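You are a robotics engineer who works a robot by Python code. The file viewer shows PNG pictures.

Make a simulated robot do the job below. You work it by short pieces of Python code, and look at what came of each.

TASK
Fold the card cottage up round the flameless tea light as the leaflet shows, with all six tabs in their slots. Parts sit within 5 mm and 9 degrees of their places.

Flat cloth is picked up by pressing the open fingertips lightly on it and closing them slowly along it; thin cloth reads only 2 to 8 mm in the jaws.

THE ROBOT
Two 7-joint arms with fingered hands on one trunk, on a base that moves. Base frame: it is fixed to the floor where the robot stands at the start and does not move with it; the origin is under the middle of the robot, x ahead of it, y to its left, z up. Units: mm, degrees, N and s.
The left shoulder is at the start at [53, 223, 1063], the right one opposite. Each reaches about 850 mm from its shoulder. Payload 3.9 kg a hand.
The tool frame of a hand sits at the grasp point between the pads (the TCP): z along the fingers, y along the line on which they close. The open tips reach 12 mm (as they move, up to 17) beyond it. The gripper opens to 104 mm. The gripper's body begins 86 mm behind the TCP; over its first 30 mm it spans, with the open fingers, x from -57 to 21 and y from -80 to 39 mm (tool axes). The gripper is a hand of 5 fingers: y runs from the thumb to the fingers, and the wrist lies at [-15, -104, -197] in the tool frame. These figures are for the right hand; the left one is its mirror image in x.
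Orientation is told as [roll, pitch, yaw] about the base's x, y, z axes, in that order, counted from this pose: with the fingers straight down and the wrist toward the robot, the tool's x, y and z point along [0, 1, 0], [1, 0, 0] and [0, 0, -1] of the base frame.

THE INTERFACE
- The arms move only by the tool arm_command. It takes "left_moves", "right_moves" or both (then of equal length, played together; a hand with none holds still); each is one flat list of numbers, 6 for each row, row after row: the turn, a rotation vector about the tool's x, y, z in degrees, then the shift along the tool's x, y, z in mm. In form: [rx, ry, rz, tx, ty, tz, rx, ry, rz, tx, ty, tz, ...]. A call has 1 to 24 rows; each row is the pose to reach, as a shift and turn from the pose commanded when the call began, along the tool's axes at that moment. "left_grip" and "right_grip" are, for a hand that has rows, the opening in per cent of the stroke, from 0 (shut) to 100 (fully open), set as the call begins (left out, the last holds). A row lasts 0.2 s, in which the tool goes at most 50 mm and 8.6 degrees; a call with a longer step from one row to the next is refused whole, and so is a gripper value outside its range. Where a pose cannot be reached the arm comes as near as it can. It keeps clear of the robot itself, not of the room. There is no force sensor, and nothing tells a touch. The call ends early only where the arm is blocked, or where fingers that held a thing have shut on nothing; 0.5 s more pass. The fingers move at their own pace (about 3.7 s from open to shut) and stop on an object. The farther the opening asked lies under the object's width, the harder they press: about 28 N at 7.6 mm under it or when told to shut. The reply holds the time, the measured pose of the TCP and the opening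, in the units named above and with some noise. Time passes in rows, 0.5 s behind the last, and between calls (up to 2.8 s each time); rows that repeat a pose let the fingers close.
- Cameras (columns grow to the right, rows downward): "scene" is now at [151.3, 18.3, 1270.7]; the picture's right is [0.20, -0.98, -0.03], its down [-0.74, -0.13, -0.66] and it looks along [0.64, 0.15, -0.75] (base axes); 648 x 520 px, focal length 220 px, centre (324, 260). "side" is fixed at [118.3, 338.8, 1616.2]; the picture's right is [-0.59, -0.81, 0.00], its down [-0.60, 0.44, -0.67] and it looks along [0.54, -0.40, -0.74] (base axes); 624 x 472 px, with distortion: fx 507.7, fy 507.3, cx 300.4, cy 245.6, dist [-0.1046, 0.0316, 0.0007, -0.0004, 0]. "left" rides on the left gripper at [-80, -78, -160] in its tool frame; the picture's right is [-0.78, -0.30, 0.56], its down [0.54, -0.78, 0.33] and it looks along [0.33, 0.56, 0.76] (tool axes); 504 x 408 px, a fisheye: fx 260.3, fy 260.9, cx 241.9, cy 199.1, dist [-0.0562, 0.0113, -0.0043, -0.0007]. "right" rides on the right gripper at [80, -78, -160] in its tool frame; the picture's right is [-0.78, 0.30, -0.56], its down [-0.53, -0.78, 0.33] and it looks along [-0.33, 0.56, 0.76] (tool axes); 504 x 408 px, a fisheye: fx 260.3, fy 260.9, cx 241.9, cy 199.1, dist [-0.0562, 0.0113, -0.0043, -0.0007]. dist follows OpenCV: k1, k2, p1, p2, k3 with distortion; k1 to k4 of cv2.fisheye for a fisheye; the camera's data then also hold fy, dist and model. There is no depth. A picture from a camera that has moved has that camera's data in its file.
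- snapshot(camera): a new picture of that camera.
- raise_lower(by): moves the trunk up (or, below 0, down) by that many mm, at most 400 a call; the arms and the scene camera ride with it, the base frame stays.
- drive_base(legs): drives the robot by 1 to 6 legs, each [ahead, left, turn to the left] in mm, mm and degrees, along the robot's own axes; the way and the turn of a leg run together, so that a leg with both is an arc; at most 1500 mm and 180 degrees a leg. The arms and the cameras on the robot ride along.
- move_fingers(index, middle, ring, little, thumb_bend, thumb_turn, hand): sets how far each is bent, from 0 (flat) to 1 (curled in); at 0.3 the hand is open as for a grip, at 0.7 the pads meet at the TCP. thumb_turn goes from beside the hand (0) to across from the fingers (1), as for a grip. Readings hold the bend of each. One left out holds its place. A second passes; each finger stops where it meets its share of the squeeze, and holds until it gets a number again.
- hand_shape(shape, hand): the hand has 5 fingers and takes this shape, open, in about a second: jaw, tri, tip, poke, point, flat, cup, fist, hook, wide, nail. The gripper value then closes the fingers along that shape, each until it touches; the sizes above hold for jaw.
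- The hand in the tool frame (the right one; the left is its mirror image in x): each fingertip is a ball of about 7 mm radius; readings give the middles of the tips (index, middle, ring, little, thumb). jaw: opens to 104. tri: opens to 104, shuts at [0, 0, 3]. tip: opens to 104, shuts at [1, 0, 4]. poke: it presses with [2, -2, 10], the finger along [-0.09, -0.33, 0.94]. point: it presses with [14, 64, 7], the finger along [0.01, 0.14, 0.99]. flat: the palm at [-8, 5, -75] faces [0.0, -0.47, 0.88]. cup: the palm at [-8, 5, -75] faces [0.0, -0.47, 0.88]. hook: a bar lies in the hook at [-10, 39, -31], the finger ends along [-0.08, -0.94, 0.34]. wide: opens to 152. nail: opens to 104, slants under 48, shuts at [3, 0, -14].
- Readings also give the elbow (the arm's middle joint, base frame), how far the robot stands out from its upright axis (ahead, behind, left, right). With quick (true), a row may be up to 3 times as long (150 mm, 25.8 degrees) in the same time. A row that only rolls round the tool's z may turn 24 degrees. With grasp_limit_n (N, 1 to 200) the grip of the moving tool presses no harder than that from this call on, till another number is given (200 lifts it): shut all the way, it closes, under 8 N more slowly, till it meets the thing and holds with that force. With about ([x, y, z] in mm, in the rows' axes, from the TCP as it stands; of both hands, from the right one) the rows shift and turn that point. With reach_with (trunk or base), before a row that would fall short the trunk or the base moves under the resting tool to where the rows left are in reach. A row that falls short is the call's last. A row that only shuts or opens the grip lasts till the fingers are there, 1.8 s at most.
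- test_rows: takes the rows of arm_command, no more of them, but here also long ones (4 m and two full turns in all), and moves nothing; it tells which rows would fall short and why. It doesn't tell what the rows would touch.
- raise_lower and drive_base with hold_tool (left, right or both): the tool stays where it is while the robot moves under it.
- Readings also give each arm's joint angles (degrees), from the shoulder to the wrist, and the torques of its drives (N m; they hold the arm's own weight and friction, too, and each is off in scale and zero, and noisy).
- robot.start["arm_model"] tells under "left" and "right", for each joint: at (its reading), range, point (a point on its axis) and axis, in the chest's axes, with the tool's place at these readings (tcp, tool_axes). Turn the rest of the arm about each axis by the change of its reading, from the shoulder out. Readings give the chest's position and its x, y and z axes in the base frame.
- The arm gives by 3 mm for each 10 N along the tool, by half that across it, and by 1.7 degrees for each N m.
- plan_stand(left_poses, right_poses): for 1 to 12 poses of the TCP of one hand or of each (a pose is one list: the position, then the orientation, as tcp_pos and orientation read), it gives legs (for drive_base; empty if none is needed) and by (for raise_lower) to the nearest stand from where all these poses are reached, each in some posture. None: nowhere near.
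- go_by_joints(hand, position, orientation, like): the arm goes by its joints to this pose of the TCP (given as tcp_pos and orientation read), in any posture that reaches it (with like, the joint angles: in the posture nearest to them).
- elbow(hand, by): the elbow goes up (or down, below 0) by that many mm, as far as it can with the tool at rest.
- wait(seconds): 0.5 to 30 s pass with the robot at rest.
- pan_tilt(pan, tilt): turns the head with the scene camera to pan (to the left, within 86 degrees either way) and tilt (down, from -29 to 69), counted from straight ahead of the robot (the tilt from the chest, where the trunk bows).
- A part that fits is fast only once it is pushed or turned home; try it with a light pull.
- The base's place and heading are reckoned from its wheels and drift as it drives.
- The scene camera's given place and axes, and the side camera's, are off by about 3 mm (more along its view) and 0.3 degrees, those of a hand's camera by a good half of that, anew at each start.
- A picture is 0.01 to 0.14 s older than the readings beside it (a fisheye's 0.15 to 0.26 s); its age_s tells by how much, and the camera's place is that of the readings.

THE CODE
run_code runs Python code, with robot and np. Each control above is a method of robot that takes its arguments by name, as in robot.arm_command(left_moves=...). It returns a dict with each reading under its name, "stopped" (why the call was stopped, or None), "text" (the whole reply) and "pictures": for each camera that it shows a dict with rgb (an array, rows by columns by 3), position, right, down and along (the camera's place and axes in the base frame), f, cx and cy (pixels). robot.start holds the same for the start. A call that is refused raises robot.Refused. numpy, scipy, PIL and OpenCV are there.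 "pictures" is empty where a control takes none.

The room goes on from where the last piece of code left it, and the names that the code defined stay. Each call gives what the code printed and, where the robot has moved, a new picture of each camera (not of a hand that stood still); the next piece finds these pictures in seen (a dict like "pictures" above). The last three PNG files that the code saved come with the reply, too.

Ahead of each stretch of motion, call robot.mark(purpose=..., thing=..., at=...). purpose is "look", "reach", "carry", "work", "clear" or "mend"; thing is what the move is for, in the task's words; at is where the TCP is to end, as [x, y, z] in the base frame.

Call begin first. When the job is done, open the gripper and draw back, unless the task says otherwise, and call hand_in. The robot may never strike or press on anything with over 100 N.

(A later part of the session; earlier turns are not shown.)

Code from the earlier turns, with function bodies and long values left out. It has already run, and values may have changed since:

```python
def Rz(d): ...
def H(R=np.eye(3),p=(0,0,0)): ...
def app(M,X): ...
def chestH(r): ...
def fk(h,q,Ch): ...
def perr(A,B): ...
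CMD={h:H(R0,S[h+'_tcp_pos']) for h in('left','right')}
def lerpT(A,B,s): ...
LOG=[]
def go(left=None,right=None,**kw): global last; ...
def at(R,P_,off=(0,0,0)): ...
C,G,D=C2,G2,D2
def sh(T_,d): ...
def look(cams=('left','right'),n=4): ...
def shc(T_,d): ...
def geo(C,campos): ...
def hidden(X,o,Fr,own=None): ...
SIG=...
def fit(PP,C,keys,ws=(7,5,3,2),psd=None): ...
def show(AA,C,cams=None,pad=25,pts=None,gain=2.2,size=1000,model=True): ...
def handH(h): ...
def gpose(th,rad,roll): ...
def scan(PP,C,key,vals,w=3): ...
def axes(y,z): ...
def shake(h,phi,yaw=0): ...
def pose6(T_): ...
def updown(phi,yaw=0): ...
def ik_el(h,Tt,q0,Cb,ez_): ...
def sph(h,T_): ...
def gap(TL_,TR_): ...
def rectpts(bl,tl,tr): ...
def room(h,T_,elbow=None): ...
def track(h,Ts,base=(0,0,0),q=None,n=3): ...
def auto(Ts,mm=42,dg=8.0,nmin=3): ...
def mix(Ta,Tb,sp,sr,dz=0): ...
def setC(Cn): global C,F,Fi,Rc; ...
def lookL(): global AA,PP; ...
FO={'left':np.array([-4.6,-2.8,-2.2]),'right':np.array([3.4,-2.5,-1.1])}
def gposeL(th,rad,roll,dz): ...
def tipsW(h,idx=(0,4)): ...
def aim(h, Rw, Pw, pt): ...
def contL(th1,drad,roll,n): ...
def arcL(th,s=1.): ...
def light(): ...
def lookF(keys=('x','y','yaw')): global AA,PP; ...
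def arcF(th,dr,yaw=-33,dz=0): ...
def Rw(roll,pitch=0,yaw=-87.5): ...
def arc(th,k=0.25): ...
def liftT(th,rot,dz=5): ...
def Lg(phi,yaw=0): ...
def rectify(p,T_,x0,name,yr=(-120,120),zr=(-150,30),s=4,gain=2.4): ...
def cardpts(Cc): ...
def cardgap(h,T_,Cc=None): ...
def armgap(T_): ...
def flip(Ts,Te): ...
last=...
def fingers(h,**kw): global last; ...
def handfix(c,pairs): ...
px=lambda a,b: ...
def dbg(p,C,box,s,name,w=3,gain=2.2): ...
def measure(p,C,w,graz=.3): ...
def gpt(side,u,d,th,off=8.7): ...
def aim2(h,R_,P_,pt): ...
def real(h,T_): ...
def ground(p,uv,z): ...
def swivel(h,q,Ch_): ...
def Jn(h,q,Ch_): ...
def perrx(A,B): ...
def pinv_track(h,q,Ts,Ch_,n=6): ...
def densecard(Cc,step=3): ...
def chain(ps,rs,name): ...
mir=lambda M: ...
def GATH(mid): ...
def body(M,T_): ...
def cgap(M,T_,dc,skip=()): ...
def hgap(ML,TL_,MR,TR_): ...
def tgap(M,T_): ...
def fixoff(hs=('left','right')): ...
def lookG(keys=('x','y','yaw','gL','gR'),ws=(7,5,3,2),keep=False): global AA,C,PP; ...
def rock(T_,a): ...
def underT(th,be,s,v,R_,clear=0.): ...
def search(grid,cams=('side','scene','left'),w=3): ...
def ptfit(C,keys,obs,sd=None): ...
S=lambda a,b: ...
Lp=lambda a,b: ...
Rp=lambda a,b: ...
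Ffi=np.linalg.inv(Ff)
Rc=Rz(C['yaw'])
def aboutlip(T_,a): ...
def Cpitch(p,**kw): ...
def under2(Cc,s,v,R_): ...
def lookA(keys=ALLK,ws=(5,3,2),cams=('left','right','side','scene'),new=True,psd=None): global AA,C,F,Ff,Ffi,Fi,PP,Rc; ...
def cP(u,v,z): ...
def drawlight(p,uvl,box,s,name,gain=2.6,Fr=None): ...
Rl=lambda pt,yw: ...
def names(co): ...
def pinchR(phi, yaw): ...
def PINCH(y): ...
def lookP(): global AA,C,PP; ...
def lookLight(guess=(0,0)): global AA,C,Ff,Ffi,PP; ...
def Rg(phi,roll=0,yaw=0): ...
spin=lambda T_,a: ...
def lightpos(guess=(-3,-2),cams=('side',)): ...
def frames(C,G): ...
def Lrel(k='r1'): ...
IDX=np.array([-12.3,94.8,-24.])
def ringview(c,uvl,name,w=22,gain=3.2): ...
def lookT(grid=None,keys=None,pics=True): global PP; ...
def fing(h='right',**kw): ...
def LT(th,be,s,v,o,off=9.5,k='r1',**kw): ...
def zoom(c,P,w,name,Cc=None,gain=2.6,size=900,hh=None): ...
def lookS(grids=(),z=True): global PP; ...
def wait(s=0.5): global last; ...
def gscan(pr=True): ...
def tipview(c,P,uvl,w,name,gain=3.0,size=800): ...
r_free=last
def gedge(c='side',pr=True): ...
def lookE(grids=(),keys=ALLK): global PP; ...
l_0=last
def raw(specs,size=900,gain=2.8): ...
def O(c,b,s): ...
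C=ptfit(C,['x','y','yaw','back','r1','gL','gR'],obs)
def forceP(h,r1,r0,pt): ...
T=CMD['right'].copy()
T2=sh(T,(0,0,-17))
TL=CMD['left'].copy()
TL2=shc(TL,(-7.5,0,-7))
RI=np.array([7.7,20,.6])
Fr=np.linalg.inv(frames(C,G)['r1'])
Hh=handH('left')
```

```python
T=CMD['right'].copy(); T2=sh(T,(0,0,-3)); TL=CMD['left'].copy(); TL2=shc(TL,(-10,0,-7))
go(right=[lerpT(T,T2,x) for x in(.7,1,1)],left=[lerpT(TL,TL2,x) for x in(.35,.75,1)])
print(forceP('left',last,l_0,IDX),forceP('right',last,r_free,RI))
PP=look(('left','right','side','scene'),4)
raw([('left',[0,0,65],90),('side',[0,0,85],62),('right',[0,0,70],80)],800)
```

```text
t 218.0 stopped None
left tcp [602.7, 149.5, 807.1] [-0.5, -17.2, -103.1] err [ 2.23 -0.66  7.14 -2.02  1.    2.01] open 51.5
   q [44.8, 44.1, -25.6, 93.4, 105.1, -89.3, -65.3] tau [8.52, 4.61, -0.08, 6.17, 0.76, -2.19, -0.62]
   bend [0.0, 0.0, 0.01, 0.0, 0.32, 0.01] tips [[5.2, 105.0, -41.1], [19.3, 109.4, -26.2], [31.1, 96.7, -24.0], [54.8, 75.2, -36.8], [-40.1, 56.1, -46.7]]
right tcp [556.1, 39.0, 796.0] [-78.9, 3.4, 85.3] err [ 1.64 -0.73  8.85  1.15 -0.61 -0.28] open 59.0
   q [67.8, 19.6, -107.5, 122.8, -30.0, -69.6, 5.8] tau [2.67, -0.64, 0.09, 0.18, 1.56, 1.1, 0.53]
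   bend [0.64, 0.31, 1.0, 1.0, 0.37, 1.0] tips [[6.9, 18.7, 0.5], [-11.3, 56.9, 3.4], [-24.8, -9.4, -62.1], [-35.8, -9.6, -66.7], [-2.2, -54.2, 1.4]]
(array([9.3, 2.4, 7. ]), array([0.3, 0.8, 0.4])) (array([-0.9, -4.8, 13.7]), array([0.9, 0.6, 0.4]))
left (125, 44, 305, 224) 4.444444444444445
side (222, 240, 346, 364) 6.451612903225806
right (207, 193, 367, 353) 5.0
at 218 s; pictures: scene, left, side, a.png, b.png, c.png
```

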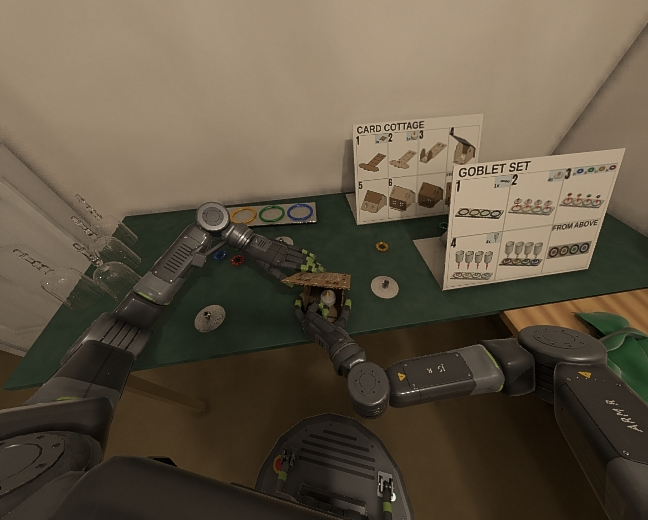

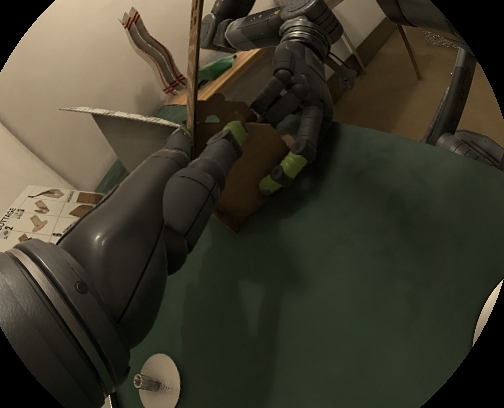

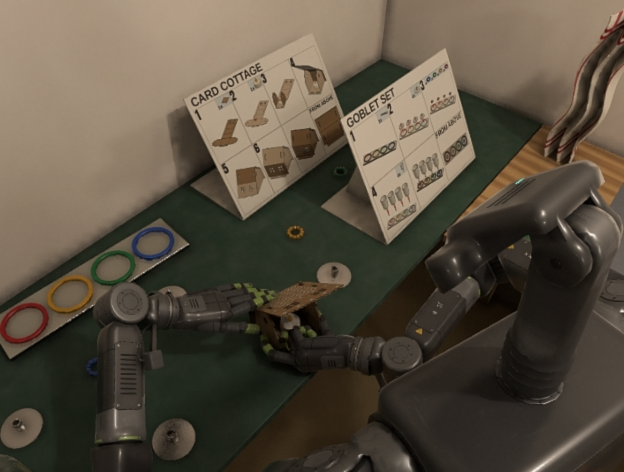

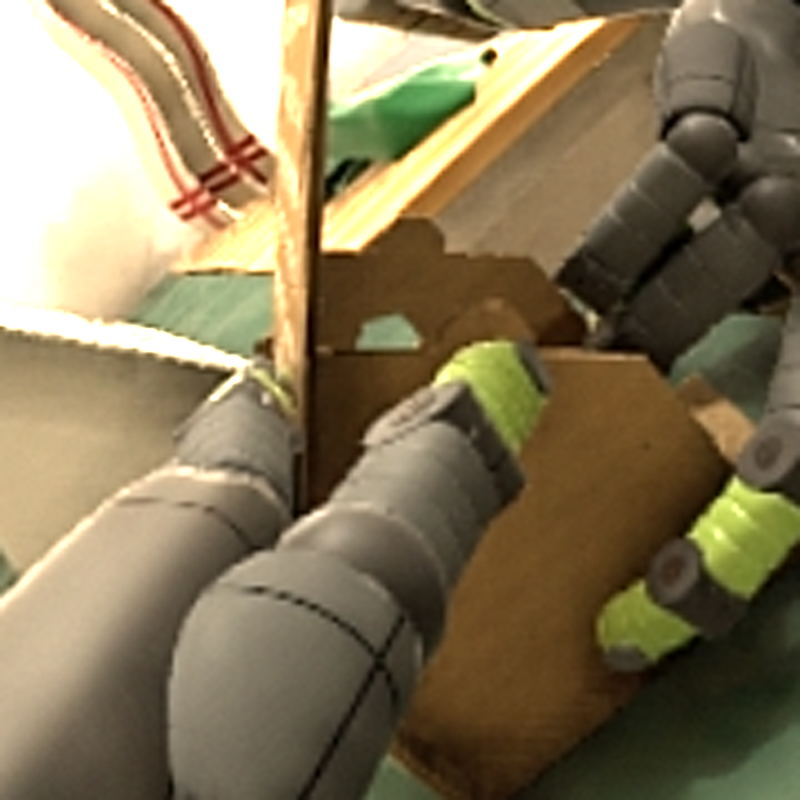

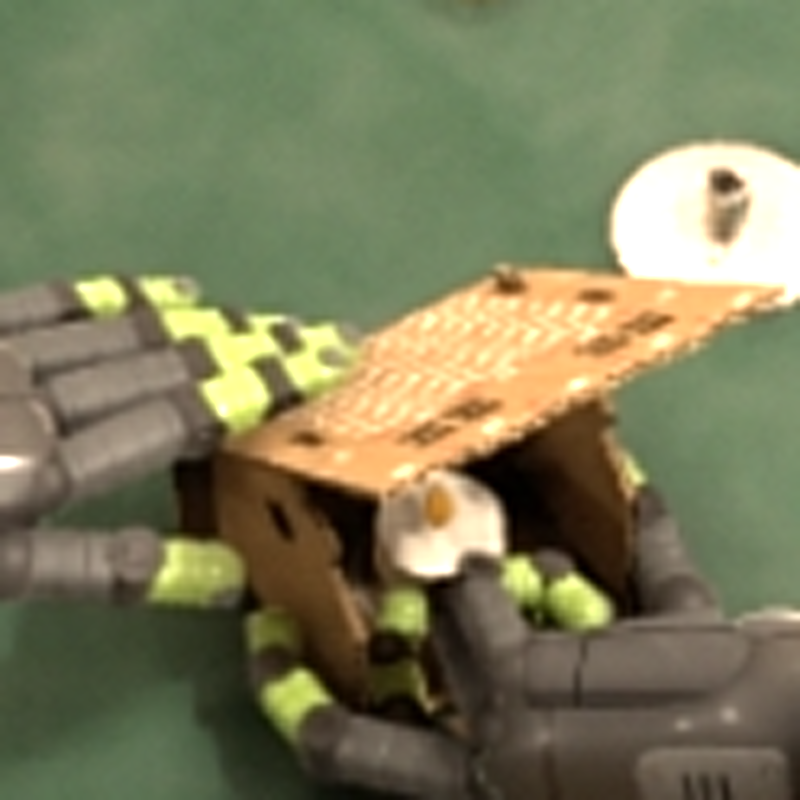

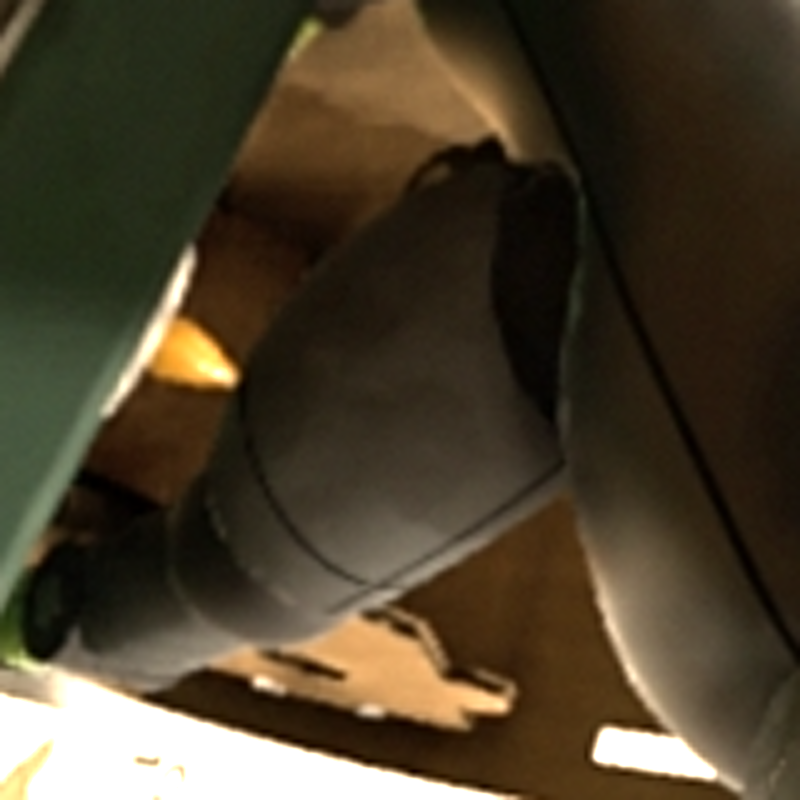

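```python
C.update(back=90.,r1=45,gL=89.5,gR=89.5,x=568.5,y=43.5,yaw=-4.6,z=785.6,r2=.5); Rc=Rz(C['yaw']); F=H(Rc,(C['x'],C['y'],785.57)); Fi=np.linalg.inv(F)
TL=CMD['left'].copy(); TL2=aim2('left',TL[:3,:3],app(frames(C,G)['r1'],[48,25,-12]),IDX); print(perr(TL2,TL))
T=CMD['right'].copy(); T2=sh(T,(0,0,10))
robot.mark(purpose='clear',thing='roof of the card cottage',at=[float(x) for x in TL2[:3,3]])
go(left=[lerpT(TL,TL2,x) for x in(.3,.65,.9,1)],right=[lerpT(T,T2,x) for x in(0,.3,.7,1)])
print(forceP('left',last,l_0,IDX),forceP('right',last,r_free,RI))
PP=look(('left','right','side','scene'),4)
raw([('left',[0,0,65],90),('side',[0,0,85],62),('scene',[0,0,70],45)],1000)
```

```text
[26.58 -0.86 32.21  0.    0.    0.  ]
t 219.4 stopped None
left tcp [626.7, 148.0, 835.6] [0.1, -15.3, -105.3] err [-0.35 -1.3   3.43 -0.31 -0.01 -0.02] open 49.0
   q [52.6, 41.7, -27.5, 88.7, 104.3, -94.2, -64.7] tau [14.9, 5.37, 5.02, 3.66, 0.97, 0.45, -0.08]
   bend [0.0, 0.0, 0.01, 0.0, 0.32, 0.01] tips [[2.1, 103.0, -35.4], [16.9, 109.1, -22.7], [31.1, 96.7, -24.0], [54.8, 75.2, -36.8], [-40.1, 56.1, -46.7]]
right tcp [556.3, 38.9, 797.2] [-78.2, 4.4, 85.4] err [ 1.84 -0.83  0.05  0.21  0.16 -0.23] open 56.1
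   q [69.1, 19.2, -107.9, 123.7, -28.0, -70.8, 5.1] tau [9.37, -2.4, 4.79, 3.0, -1.04, 0.04, 0.12]
   bend [0.65, 0.31, 1.0, 1.0, 0.37, 0.99] tips [[5.8, 17.9, 0.4], [-12.2, 57.5, 4.6], [-24.8, -9.4, -62.1], [-35.8, -9.6, -66.7], [-2.0, -52.9, 3.3]]
(array([-1.4, -1.5, -0.7]), array([0.4, 0.8, 0.5])) (array([ 1.2,  1.1, -0.2]), array([0.9, 0.6, 0.4]))
left (153, 45, 333, 225) 5.555555555555555
side (223, 239, 347, 363) 8.064516129032258
scene (278, 238, 368, 328) 11.11111111111111
at 219 s; pictures: scene, left, side, a.png, b.png, c.png
```

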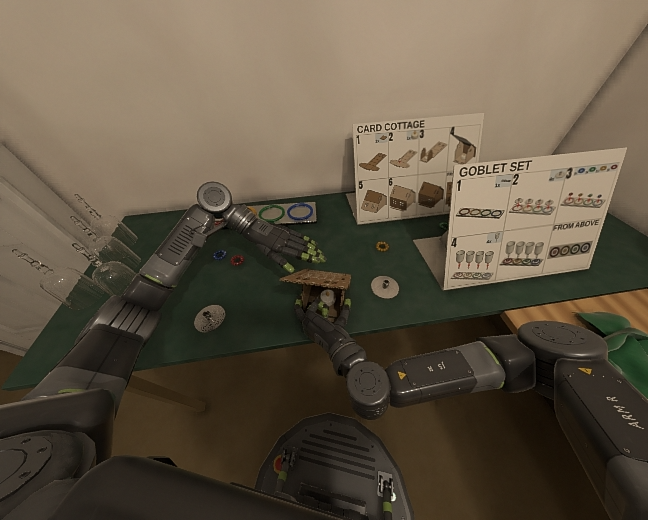

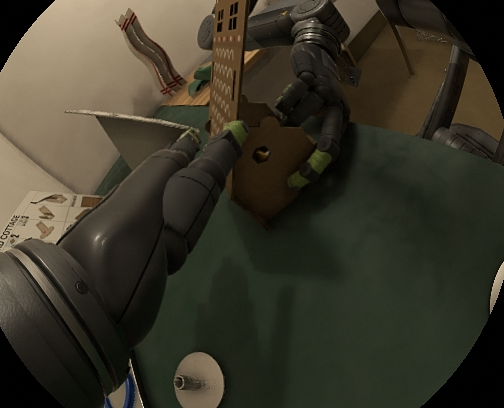

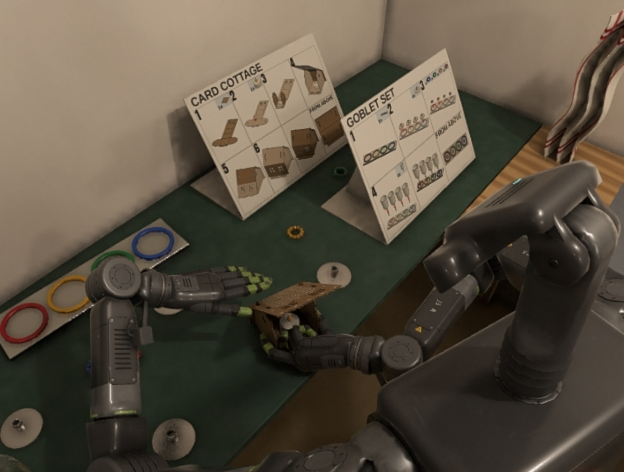

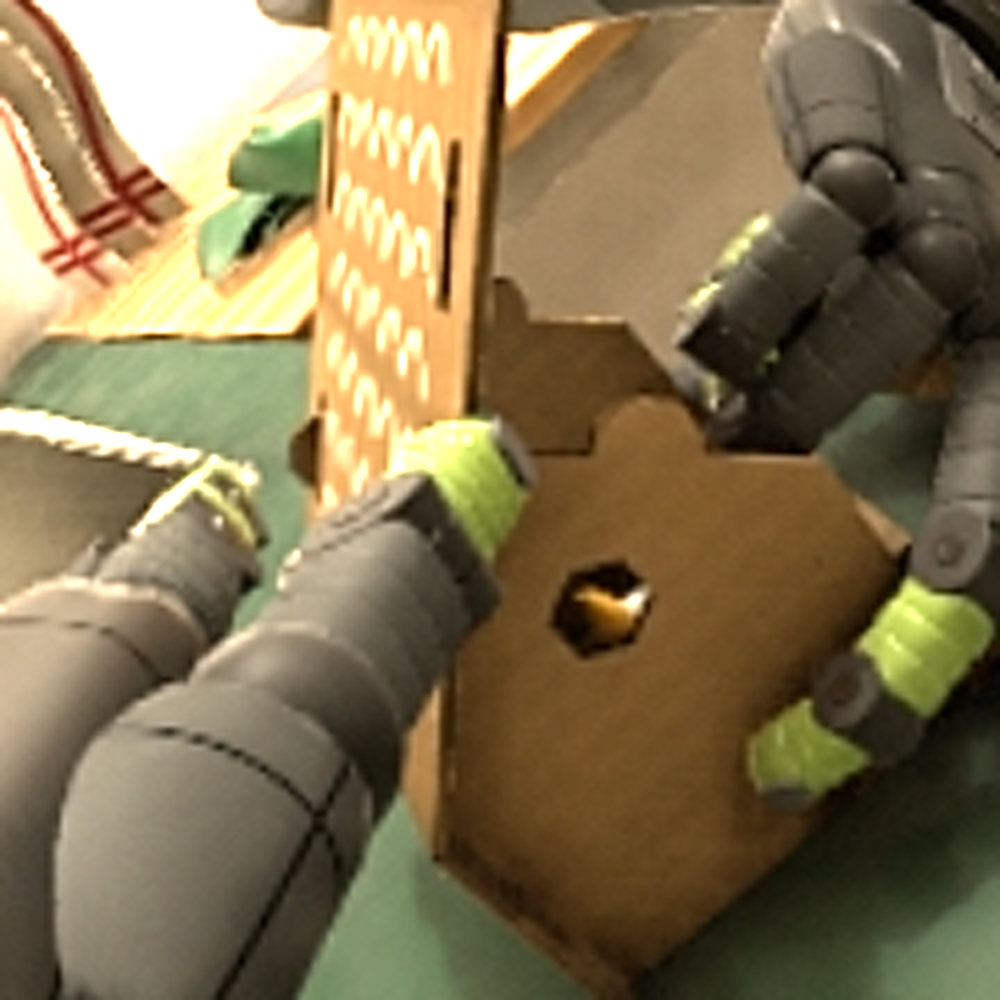

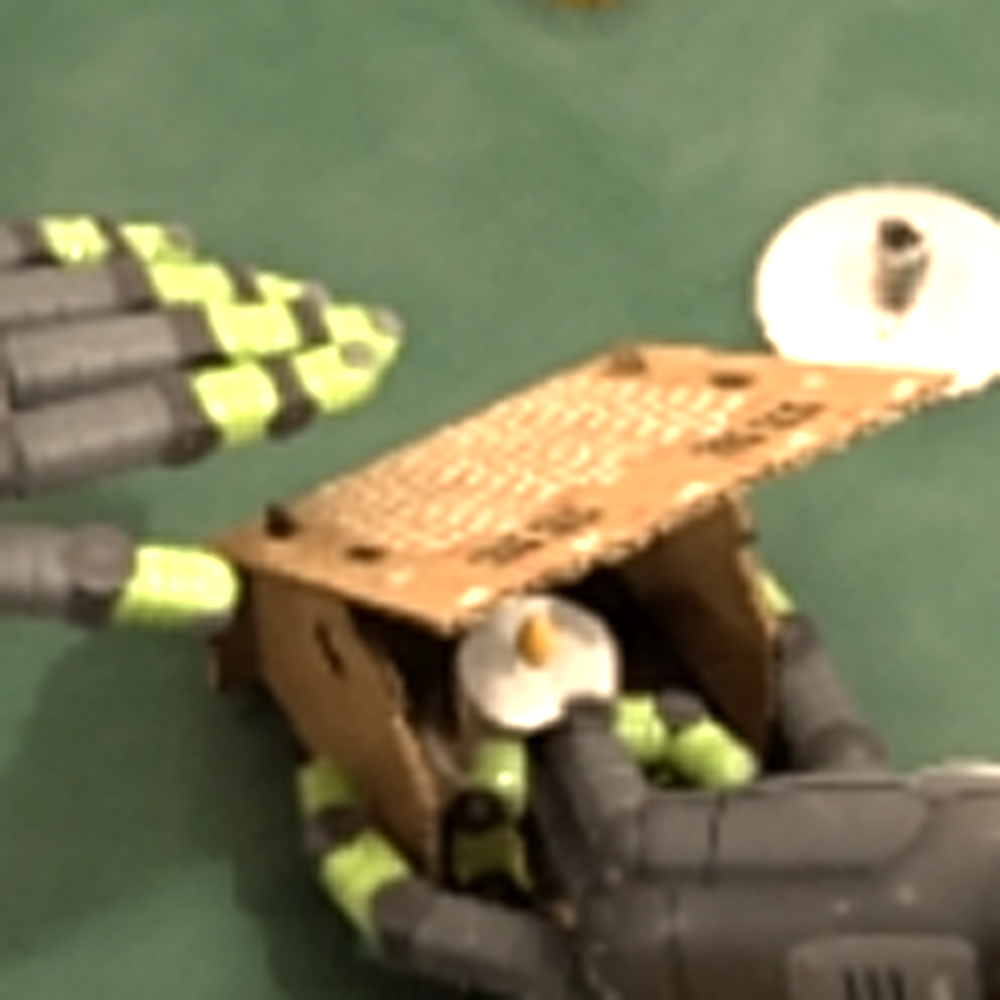

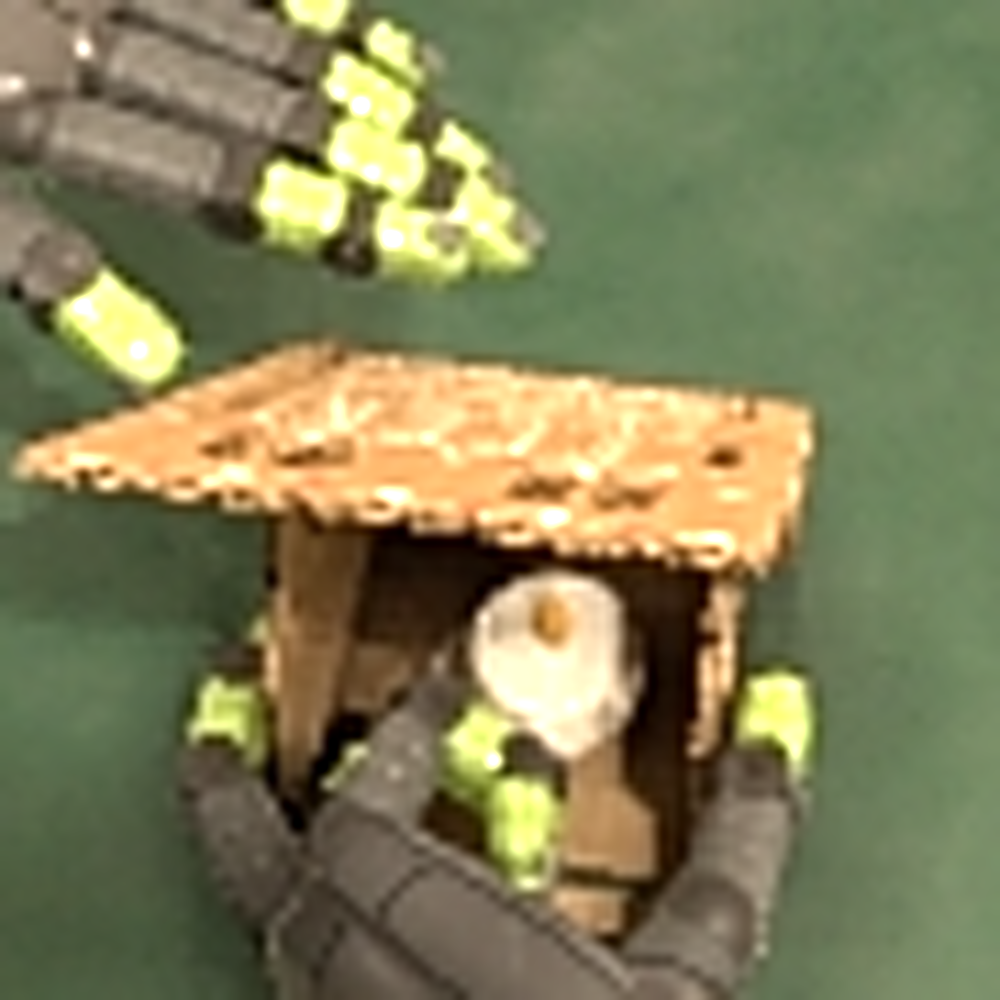

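```python
sd_=O('side',(223,239),8.0645); sc_=O('scene',(278,238),11.111); lf_=O('left',(153,45),5.5556)
obs=[sd_('back',(60,57.6,0),205,548),sd_('back',(0,57.6,0),213,690),sd_('back',(60,-57.6,0),635,344),sd_('front',(58.6,57.6,0),452,632),sd_('front',(58.6,-57.6,0),975,377),sd_('gL',(59,42.6,0),437,792),sd_('gR',(59,-42.6,0),783,618),
sc_('back',(60,57.6,0),305,342),sc_('back',(60,-57.6,0),812,402),sc_('front',(58.6,57.6,0),15,465),sc_('front',(58.6,-57.6,0),765,572)]
C=ptfit(C,['x','y','yaw','r1'],obs); print(SIG); measure.__defaults__=(.2,)
C1=dict(C)
lookA(('x','y','yaw','r1','back','gL','gR'),new=False,ws=(3,2),psd={'back':.7,'gL':.5,'gR':.5}); print(lightpos((1,-9))); Lrel()
zoom('left',[0,0,65],90,'a.png',size=800); zoom('side',[0,0,85],62,'b.png',size=800); zoom('scene',[0,0,70],45,'c.png',size=800)
```

```text
{'x': np.float64(568.2), 'y': np.float64(42.2), 'yaw': np.float64(-5.8), 'r1': np.float64(44.7)} [-0.8 -0.8  0.7 -0.4 -0.2 -0.3  0.  -0.7 -0.9  0.3 -1.   1.  -0.5  1.2 -0.3  0.5  0.2  0.8  0.5  0.7  1.7  0.3]
{'left': [1.5, 1.5, 1.5, 0.15, 0.15, 0.15], 'right': [1.5, 1.5, 1.5, 0.15, 0.15, 0.15], 'side': [0.15, 0.15, 0.15, 0.005, 0.005, 0.005], 'scene': [1.5, 1.5, 1.5, 0.15, 0.15, 0.15]}
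{'x': (565.9, 0.5), 'y': (44.2, 0.4), 'yaw': (-5.4, 0.1), 'r1': (44.3, 0.7), 'back': (89.7, 0.6), 'gL': (89.7, 0.3), 'gR': (89.0, 0.2)} {'left': 67, 'right': 43, 'side': 93, 'scene': 39} rms 0.37
left [-0.4 -5.3  4.5 -0.4 -0.  -0.3] idx/mid/thumb in floor [[33.3, 20.2, 113.9], [46.2, 8.5, 103.3], [0.2, 75.2, 112.3]]
right [-3.   2.   5.8  0.4 -0.  -0.3] idx/mid/thumb in floor [[-16.9, 10.8, 7.3], [-9.7, 51.6, 21.2], [-11.6, -59.2, 19.5]]
[ 4.02 -8.06]
L tips in r1 [[46.4, 20.2, -29.5], [29.8, 8.5, -31.5], [17.1, 18.1, -41.7], [68.2, 75.2, -4.7]]
at 219 s; pictures: a.png, b.png, c.png
```

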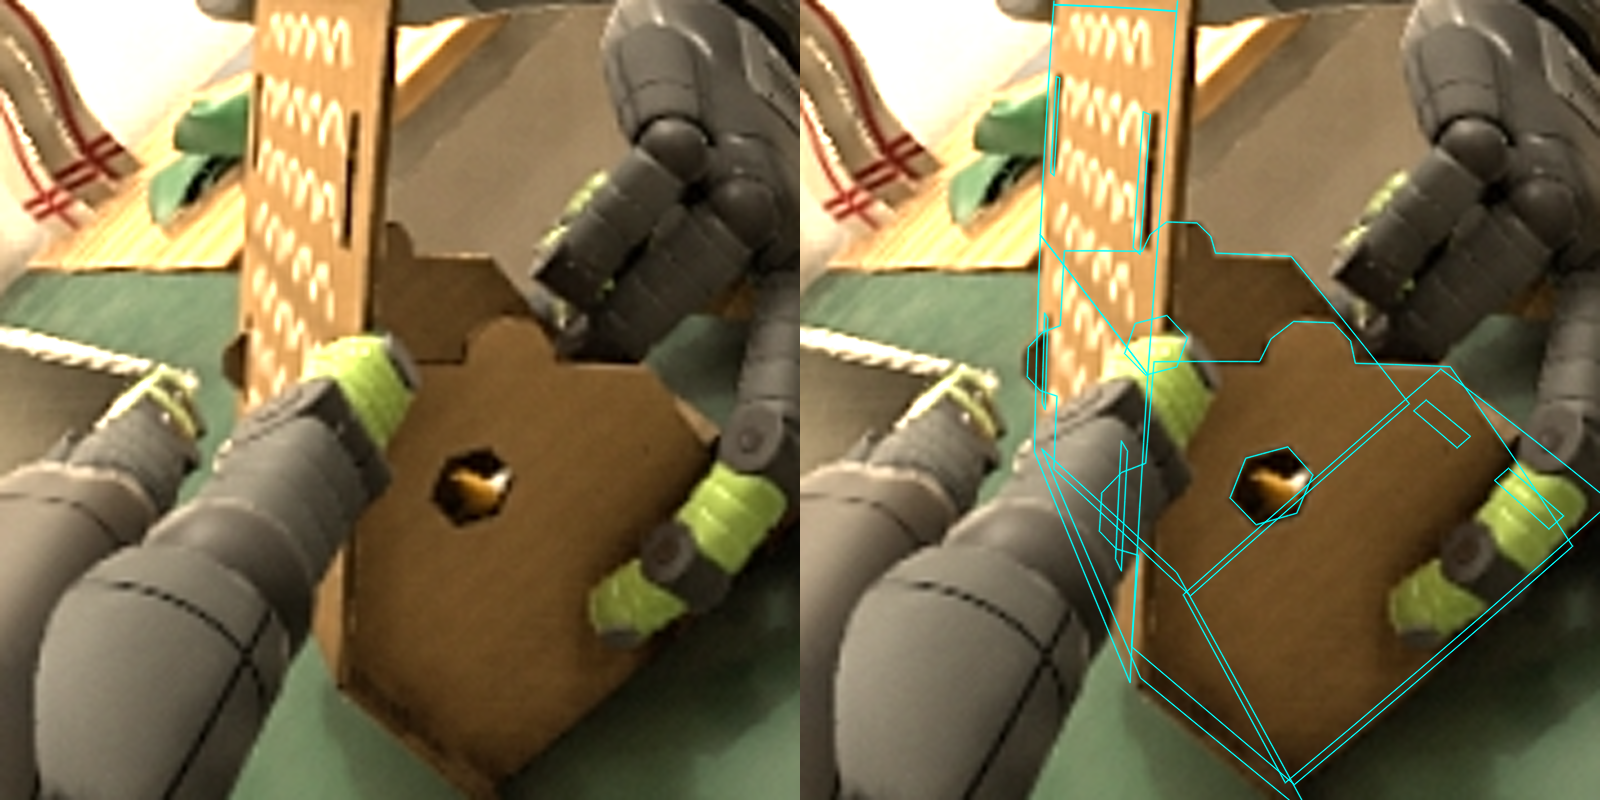

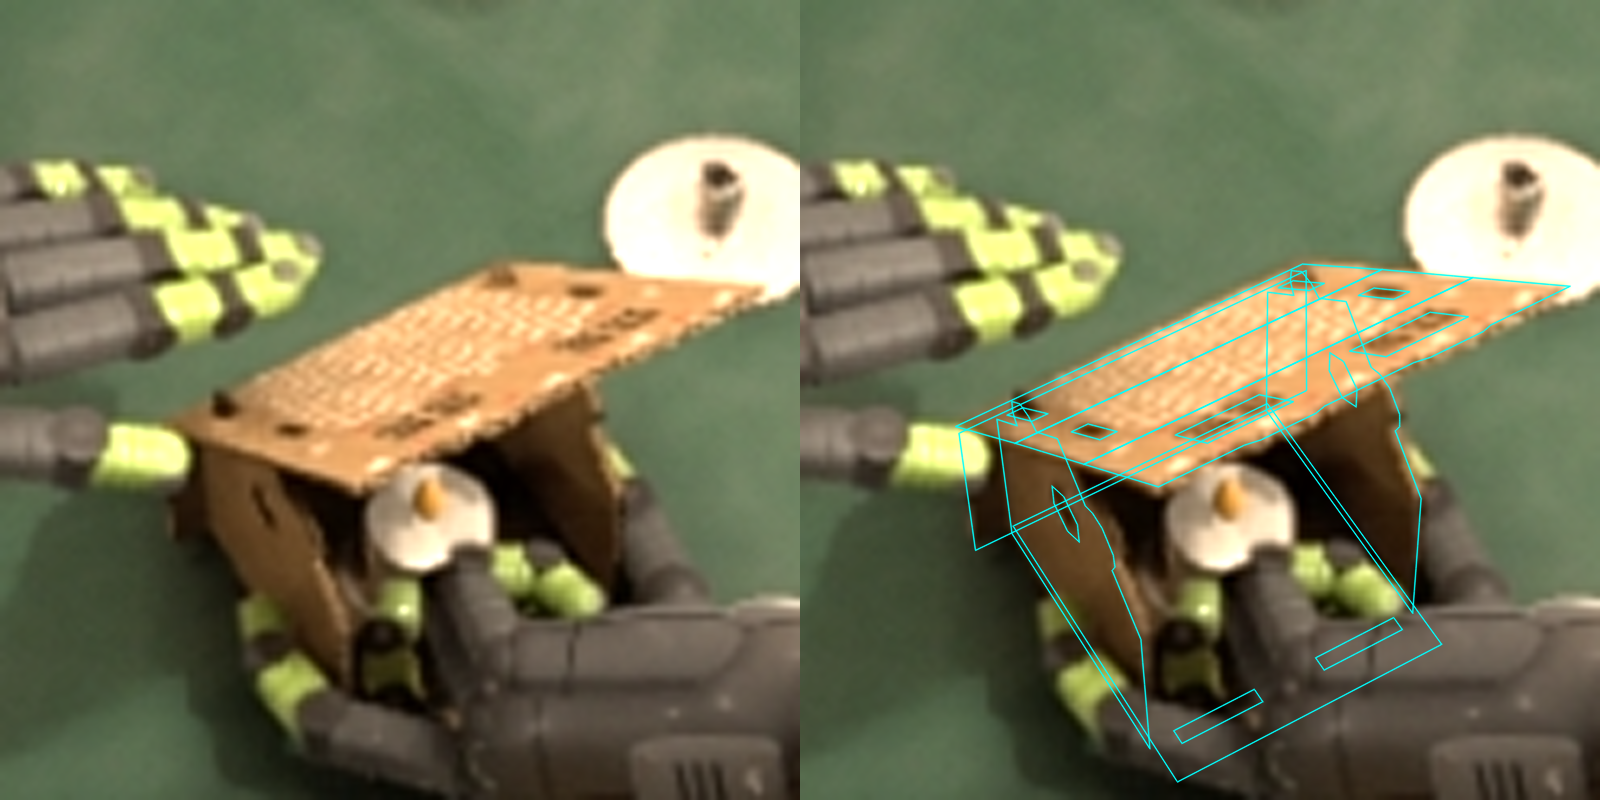

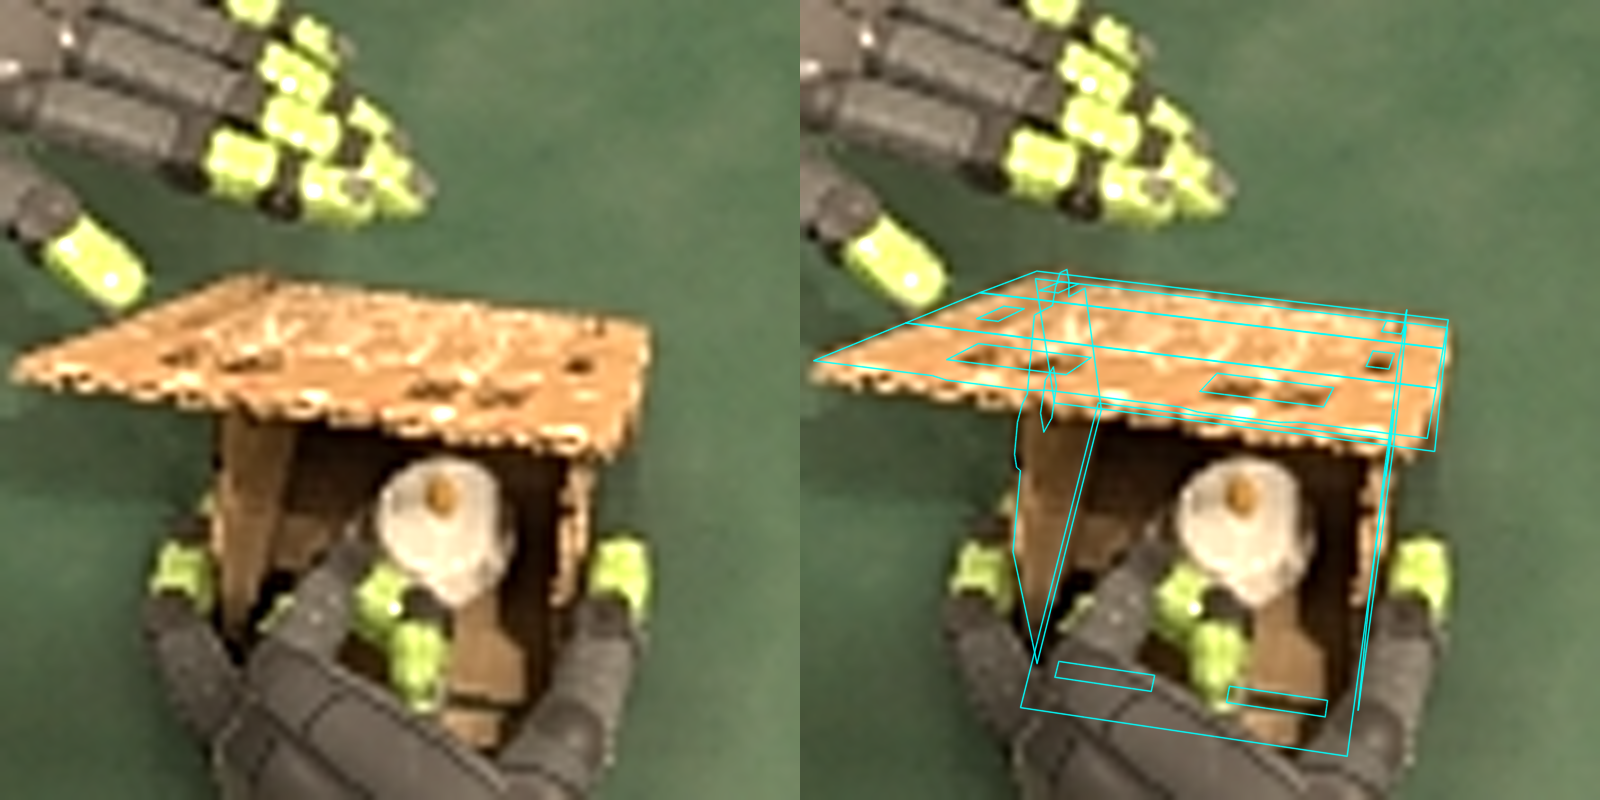

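```python
C=dict(C1); lookA(('r2',),new=False,ws=(3,2),psd={'r2':.3}); l=lightpos((1,-7)); print(l)
P=app(Ffi,tipsW('right',(0,))); tipview('side',P,l,26,'a.png',gain=3.6); tipview('scene',P,l,20,'b.png',gain=3.6); zoom('side',[0,0,85],62,'c.png',size=800)
print(app(Fi,app(CMD['right'],[7.7,20,.6])))
```

```text
{'r2': (0.7, 0.1)} {'left': 67, 'right': 42, 'side': 111, 'scene': 38} rms 0.41
left [ 2.1 -5.6  4.7 -0.4 -0.  -0.3] idx/mid/thumb in floor [[33.1, 22.2, 114.2], [46.2, 10.6, 103.6], [-0.3, 76.9, 112.5]]
right [-2.2  0.   5.7  0.4 -0.1 -0.4] idx/mid/thumb in floor [[-18.4, 10.6, 7.3], [-11.5, 51.5, 21.1], [-12.8, -59.4, 19.6]]
[ 1.61 -6.52]
[-14.91  15.48   2.34]
at 219 s; pictures: a.png, b.png, c.png
```

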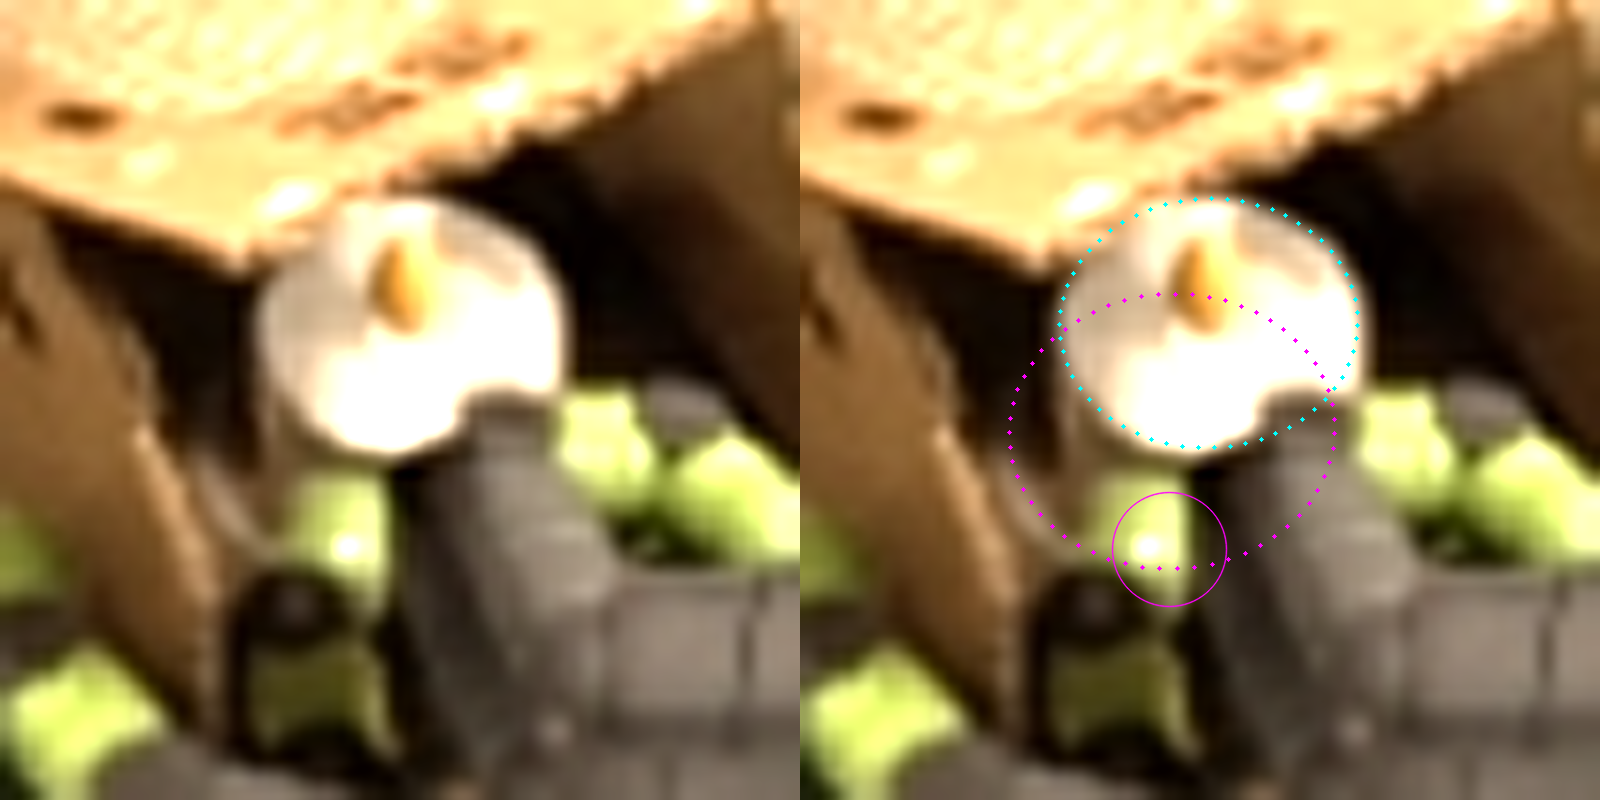

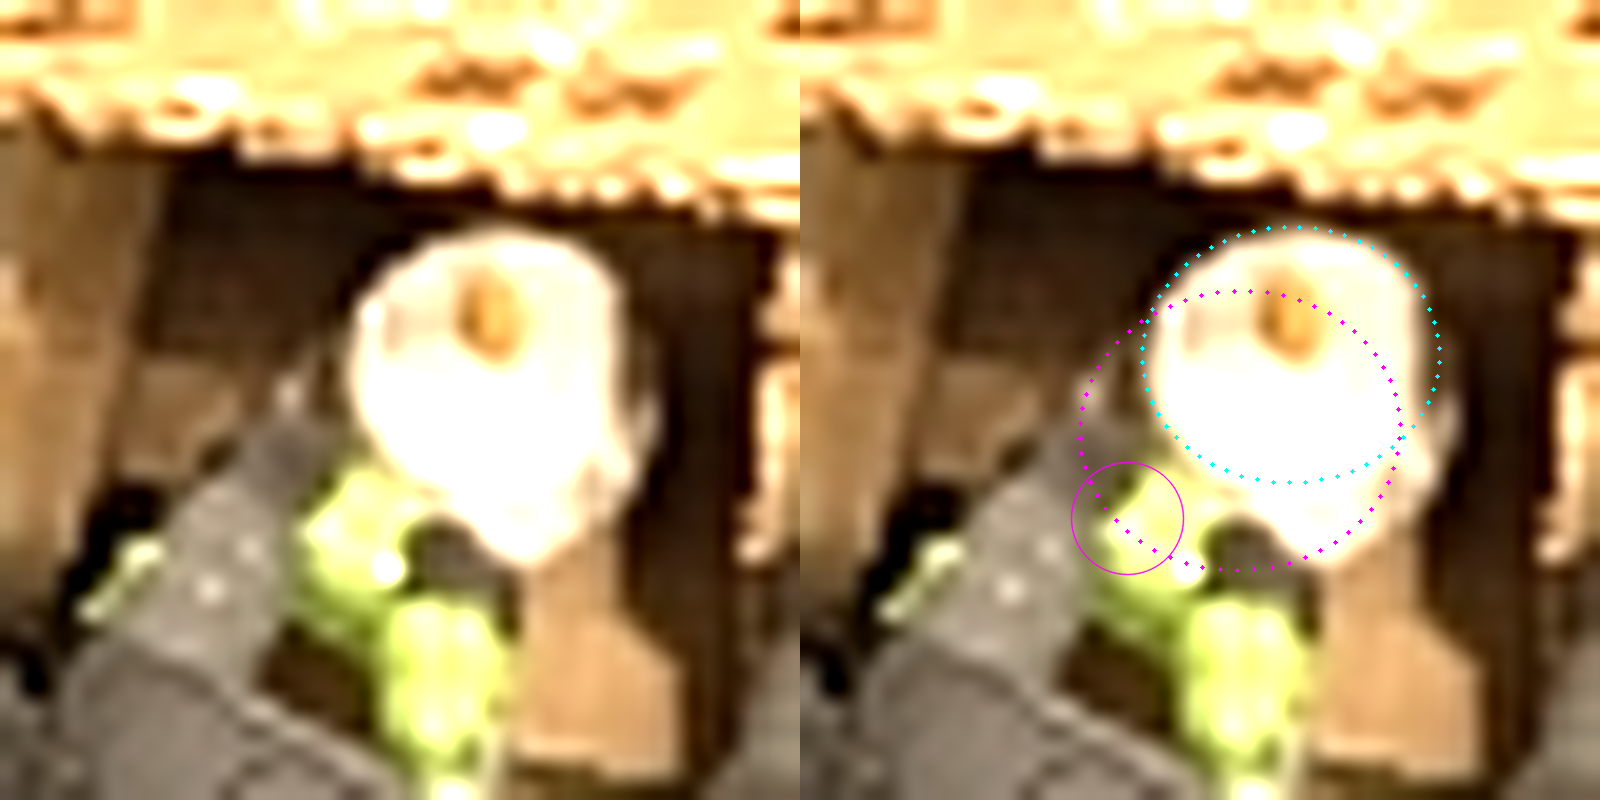

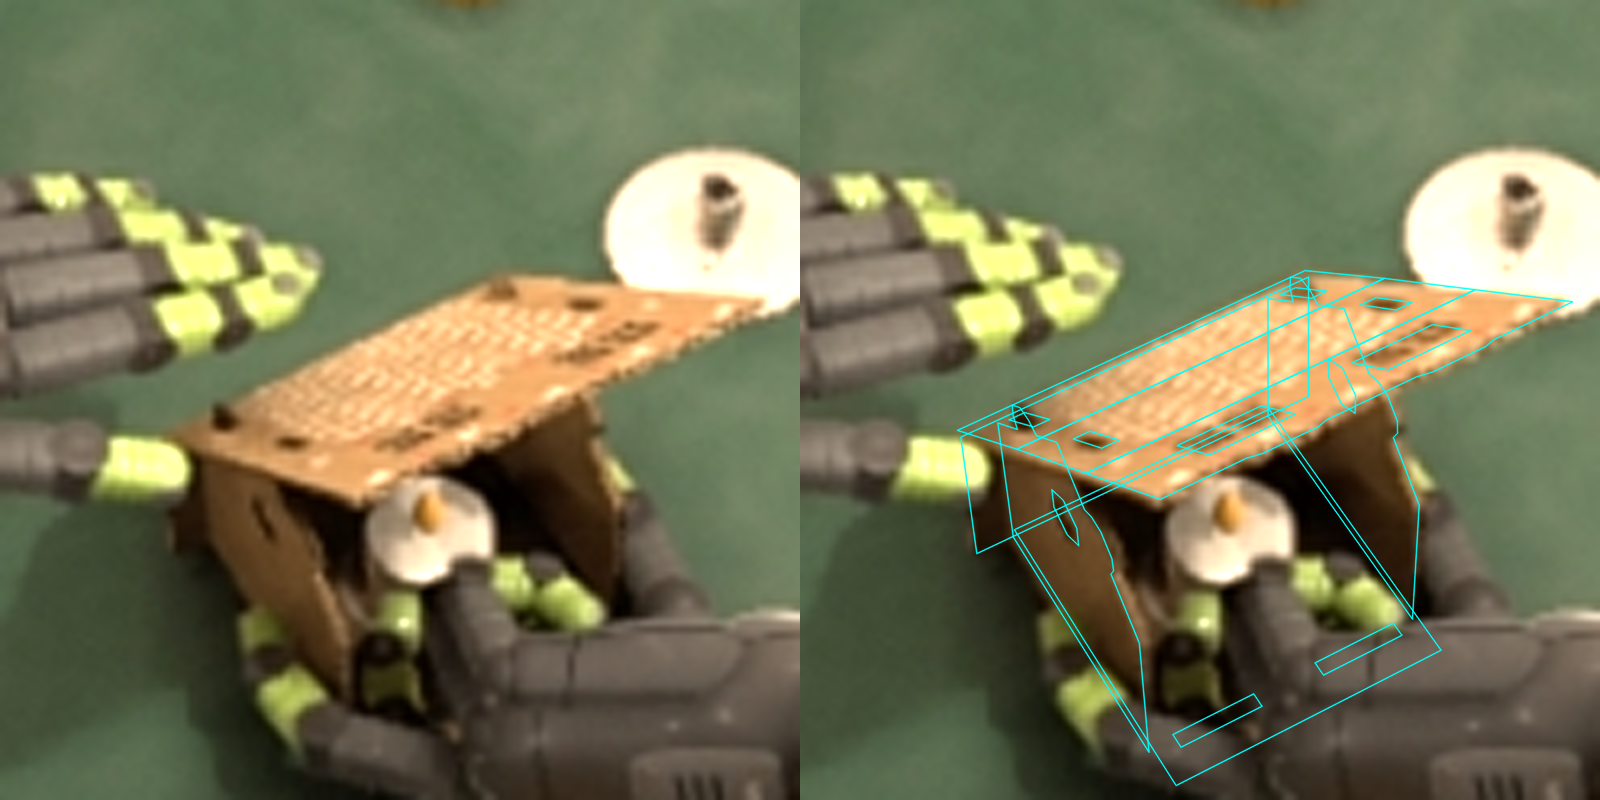

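```python
RI=np.array([7.2,19.5,1.5]); ROFF=np.array([-1.5,-1,5.3])
def RT(u,v,z,R_=None): return at(CMD['right'][:3,:3] if R_ is None else R_,app(F,np.array([u,v,z])-ROFF),RI)
T3=RT(-9.5,1.5,30.5)
robot.mark(purpose='mend',thing='flameless tea light',at=[float(x) for x in T3[:3,3]])
fing(index=0.62,middle=0.03,thumb_bend=0.28)
go(right=[RT(-18,15,17),RT(-17,13,28),RT(-12.5,6,31.5),T3])
PP=look(('left','right','side','scene'),4)
lookA(('r2',),new=False,ws=(3,2),psd={'r2':.3}); l=lightpos((1,-7)); print(l)
P=app(Ffi,tipsW('right',(0,))); tipview('side',P,l,26,'a.png',gain=3.6); tipview('right',P,l,50,'b.png',gain=3.6); zoom('side',[0,0,60],70,'c.png',size=800)
```

```text
t 220.7 stopped None
right tcp [556.4, 38.7, 797.1] [-78.2, 4.4, 85.4] err [ 1.94 -1.03 -0.05  0.21  0.16 -0.23] open 63.8
   q [69.2, 19.2, -107.9, 123.6, -27.9, -70.8, 5.1] tau [8.7, -1.93, 4.93, 2.95, -1.09, 0.12, 0.21]
   bend [0.62, 0.05, 1.0, 1.0, 0.34, 0.97] tips [[6.5, 16.7, 3.2], [-10.5, 99.6, -12.8], [-24.8, -9.4, -62.1], [-35.8, -9.6, -66.7], [-3.8, -61.5, 0.9]]
t 221.9 stopped None
left tcp [626.7, 147.8, 835.2] [0.1, -15.3, -105.3] err [-0.35 -1.5   3.03 -0.31 -0.01 -0.02] open 49.0
   q [52.5, 41.7, -27.5, 88.7, 104.3, -94.1, -64.7] tau [15.14, 5.64, 5.07, 3.5, 1.05, 0.39, -0.07]
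   bend [0.0, 0.0, 0.01, 0.0, 0.32, 0.01] tips [[2.1, 103.0, -35.4], [16.9, 109.1, -22.7], [31.1, 96.7, -24.0], [54.8, 75.2, -36.8], [-40.1, 56.1, -46.7]]
right tcp [559.3, 25.6, 820.9] [-78.2, 4.4, 85.4] err [ 0.23 -1.06  1.24  0.21  0.16 -0.23] open 63.2
   q [71.5, 22.0, -105.9, 127.2, -24.6, -70.4, 3.4] tau [9.34, -1.62, 5.02, 2.84, -1.03, 0.15, 0.16]
   bend [0.62, 0.03, 1.0, 1.0, 0.35, 0.96] tips [[6.5, 16.7, 3.2], [-11.6, 102.4, -14.6], [-24.8, -9.4, -62.1], [-35.8, -9.6, -66.7], [-3.7, -60.3, 0.9]]
{'r2': (0.4, 0.1)} {'left': 72, 'right': 75, 'side': 104, 'scene': 34} rms 0.35
left [ 1.  -6.4  4.6 -0.5 -0.1 -0.2] idx/mid/thumb in floor [[32.1, 21.4, 114.1], [45.2, 9.8, 103.5], [-1.4, 76.0, 112.3]]
right [-1.6  0.9  5.7  0.1 -0.1 -0.5] idx/mid/thumb in floor [[-9.3, -2.2, 28.5], [-24.5, 84.7, 43.1], [-8.3, -78.1, 44.9]]
[ 1.92 -9.11]
at 222 s; pictures: scene, right, side, a.png, b.png, c.png
```

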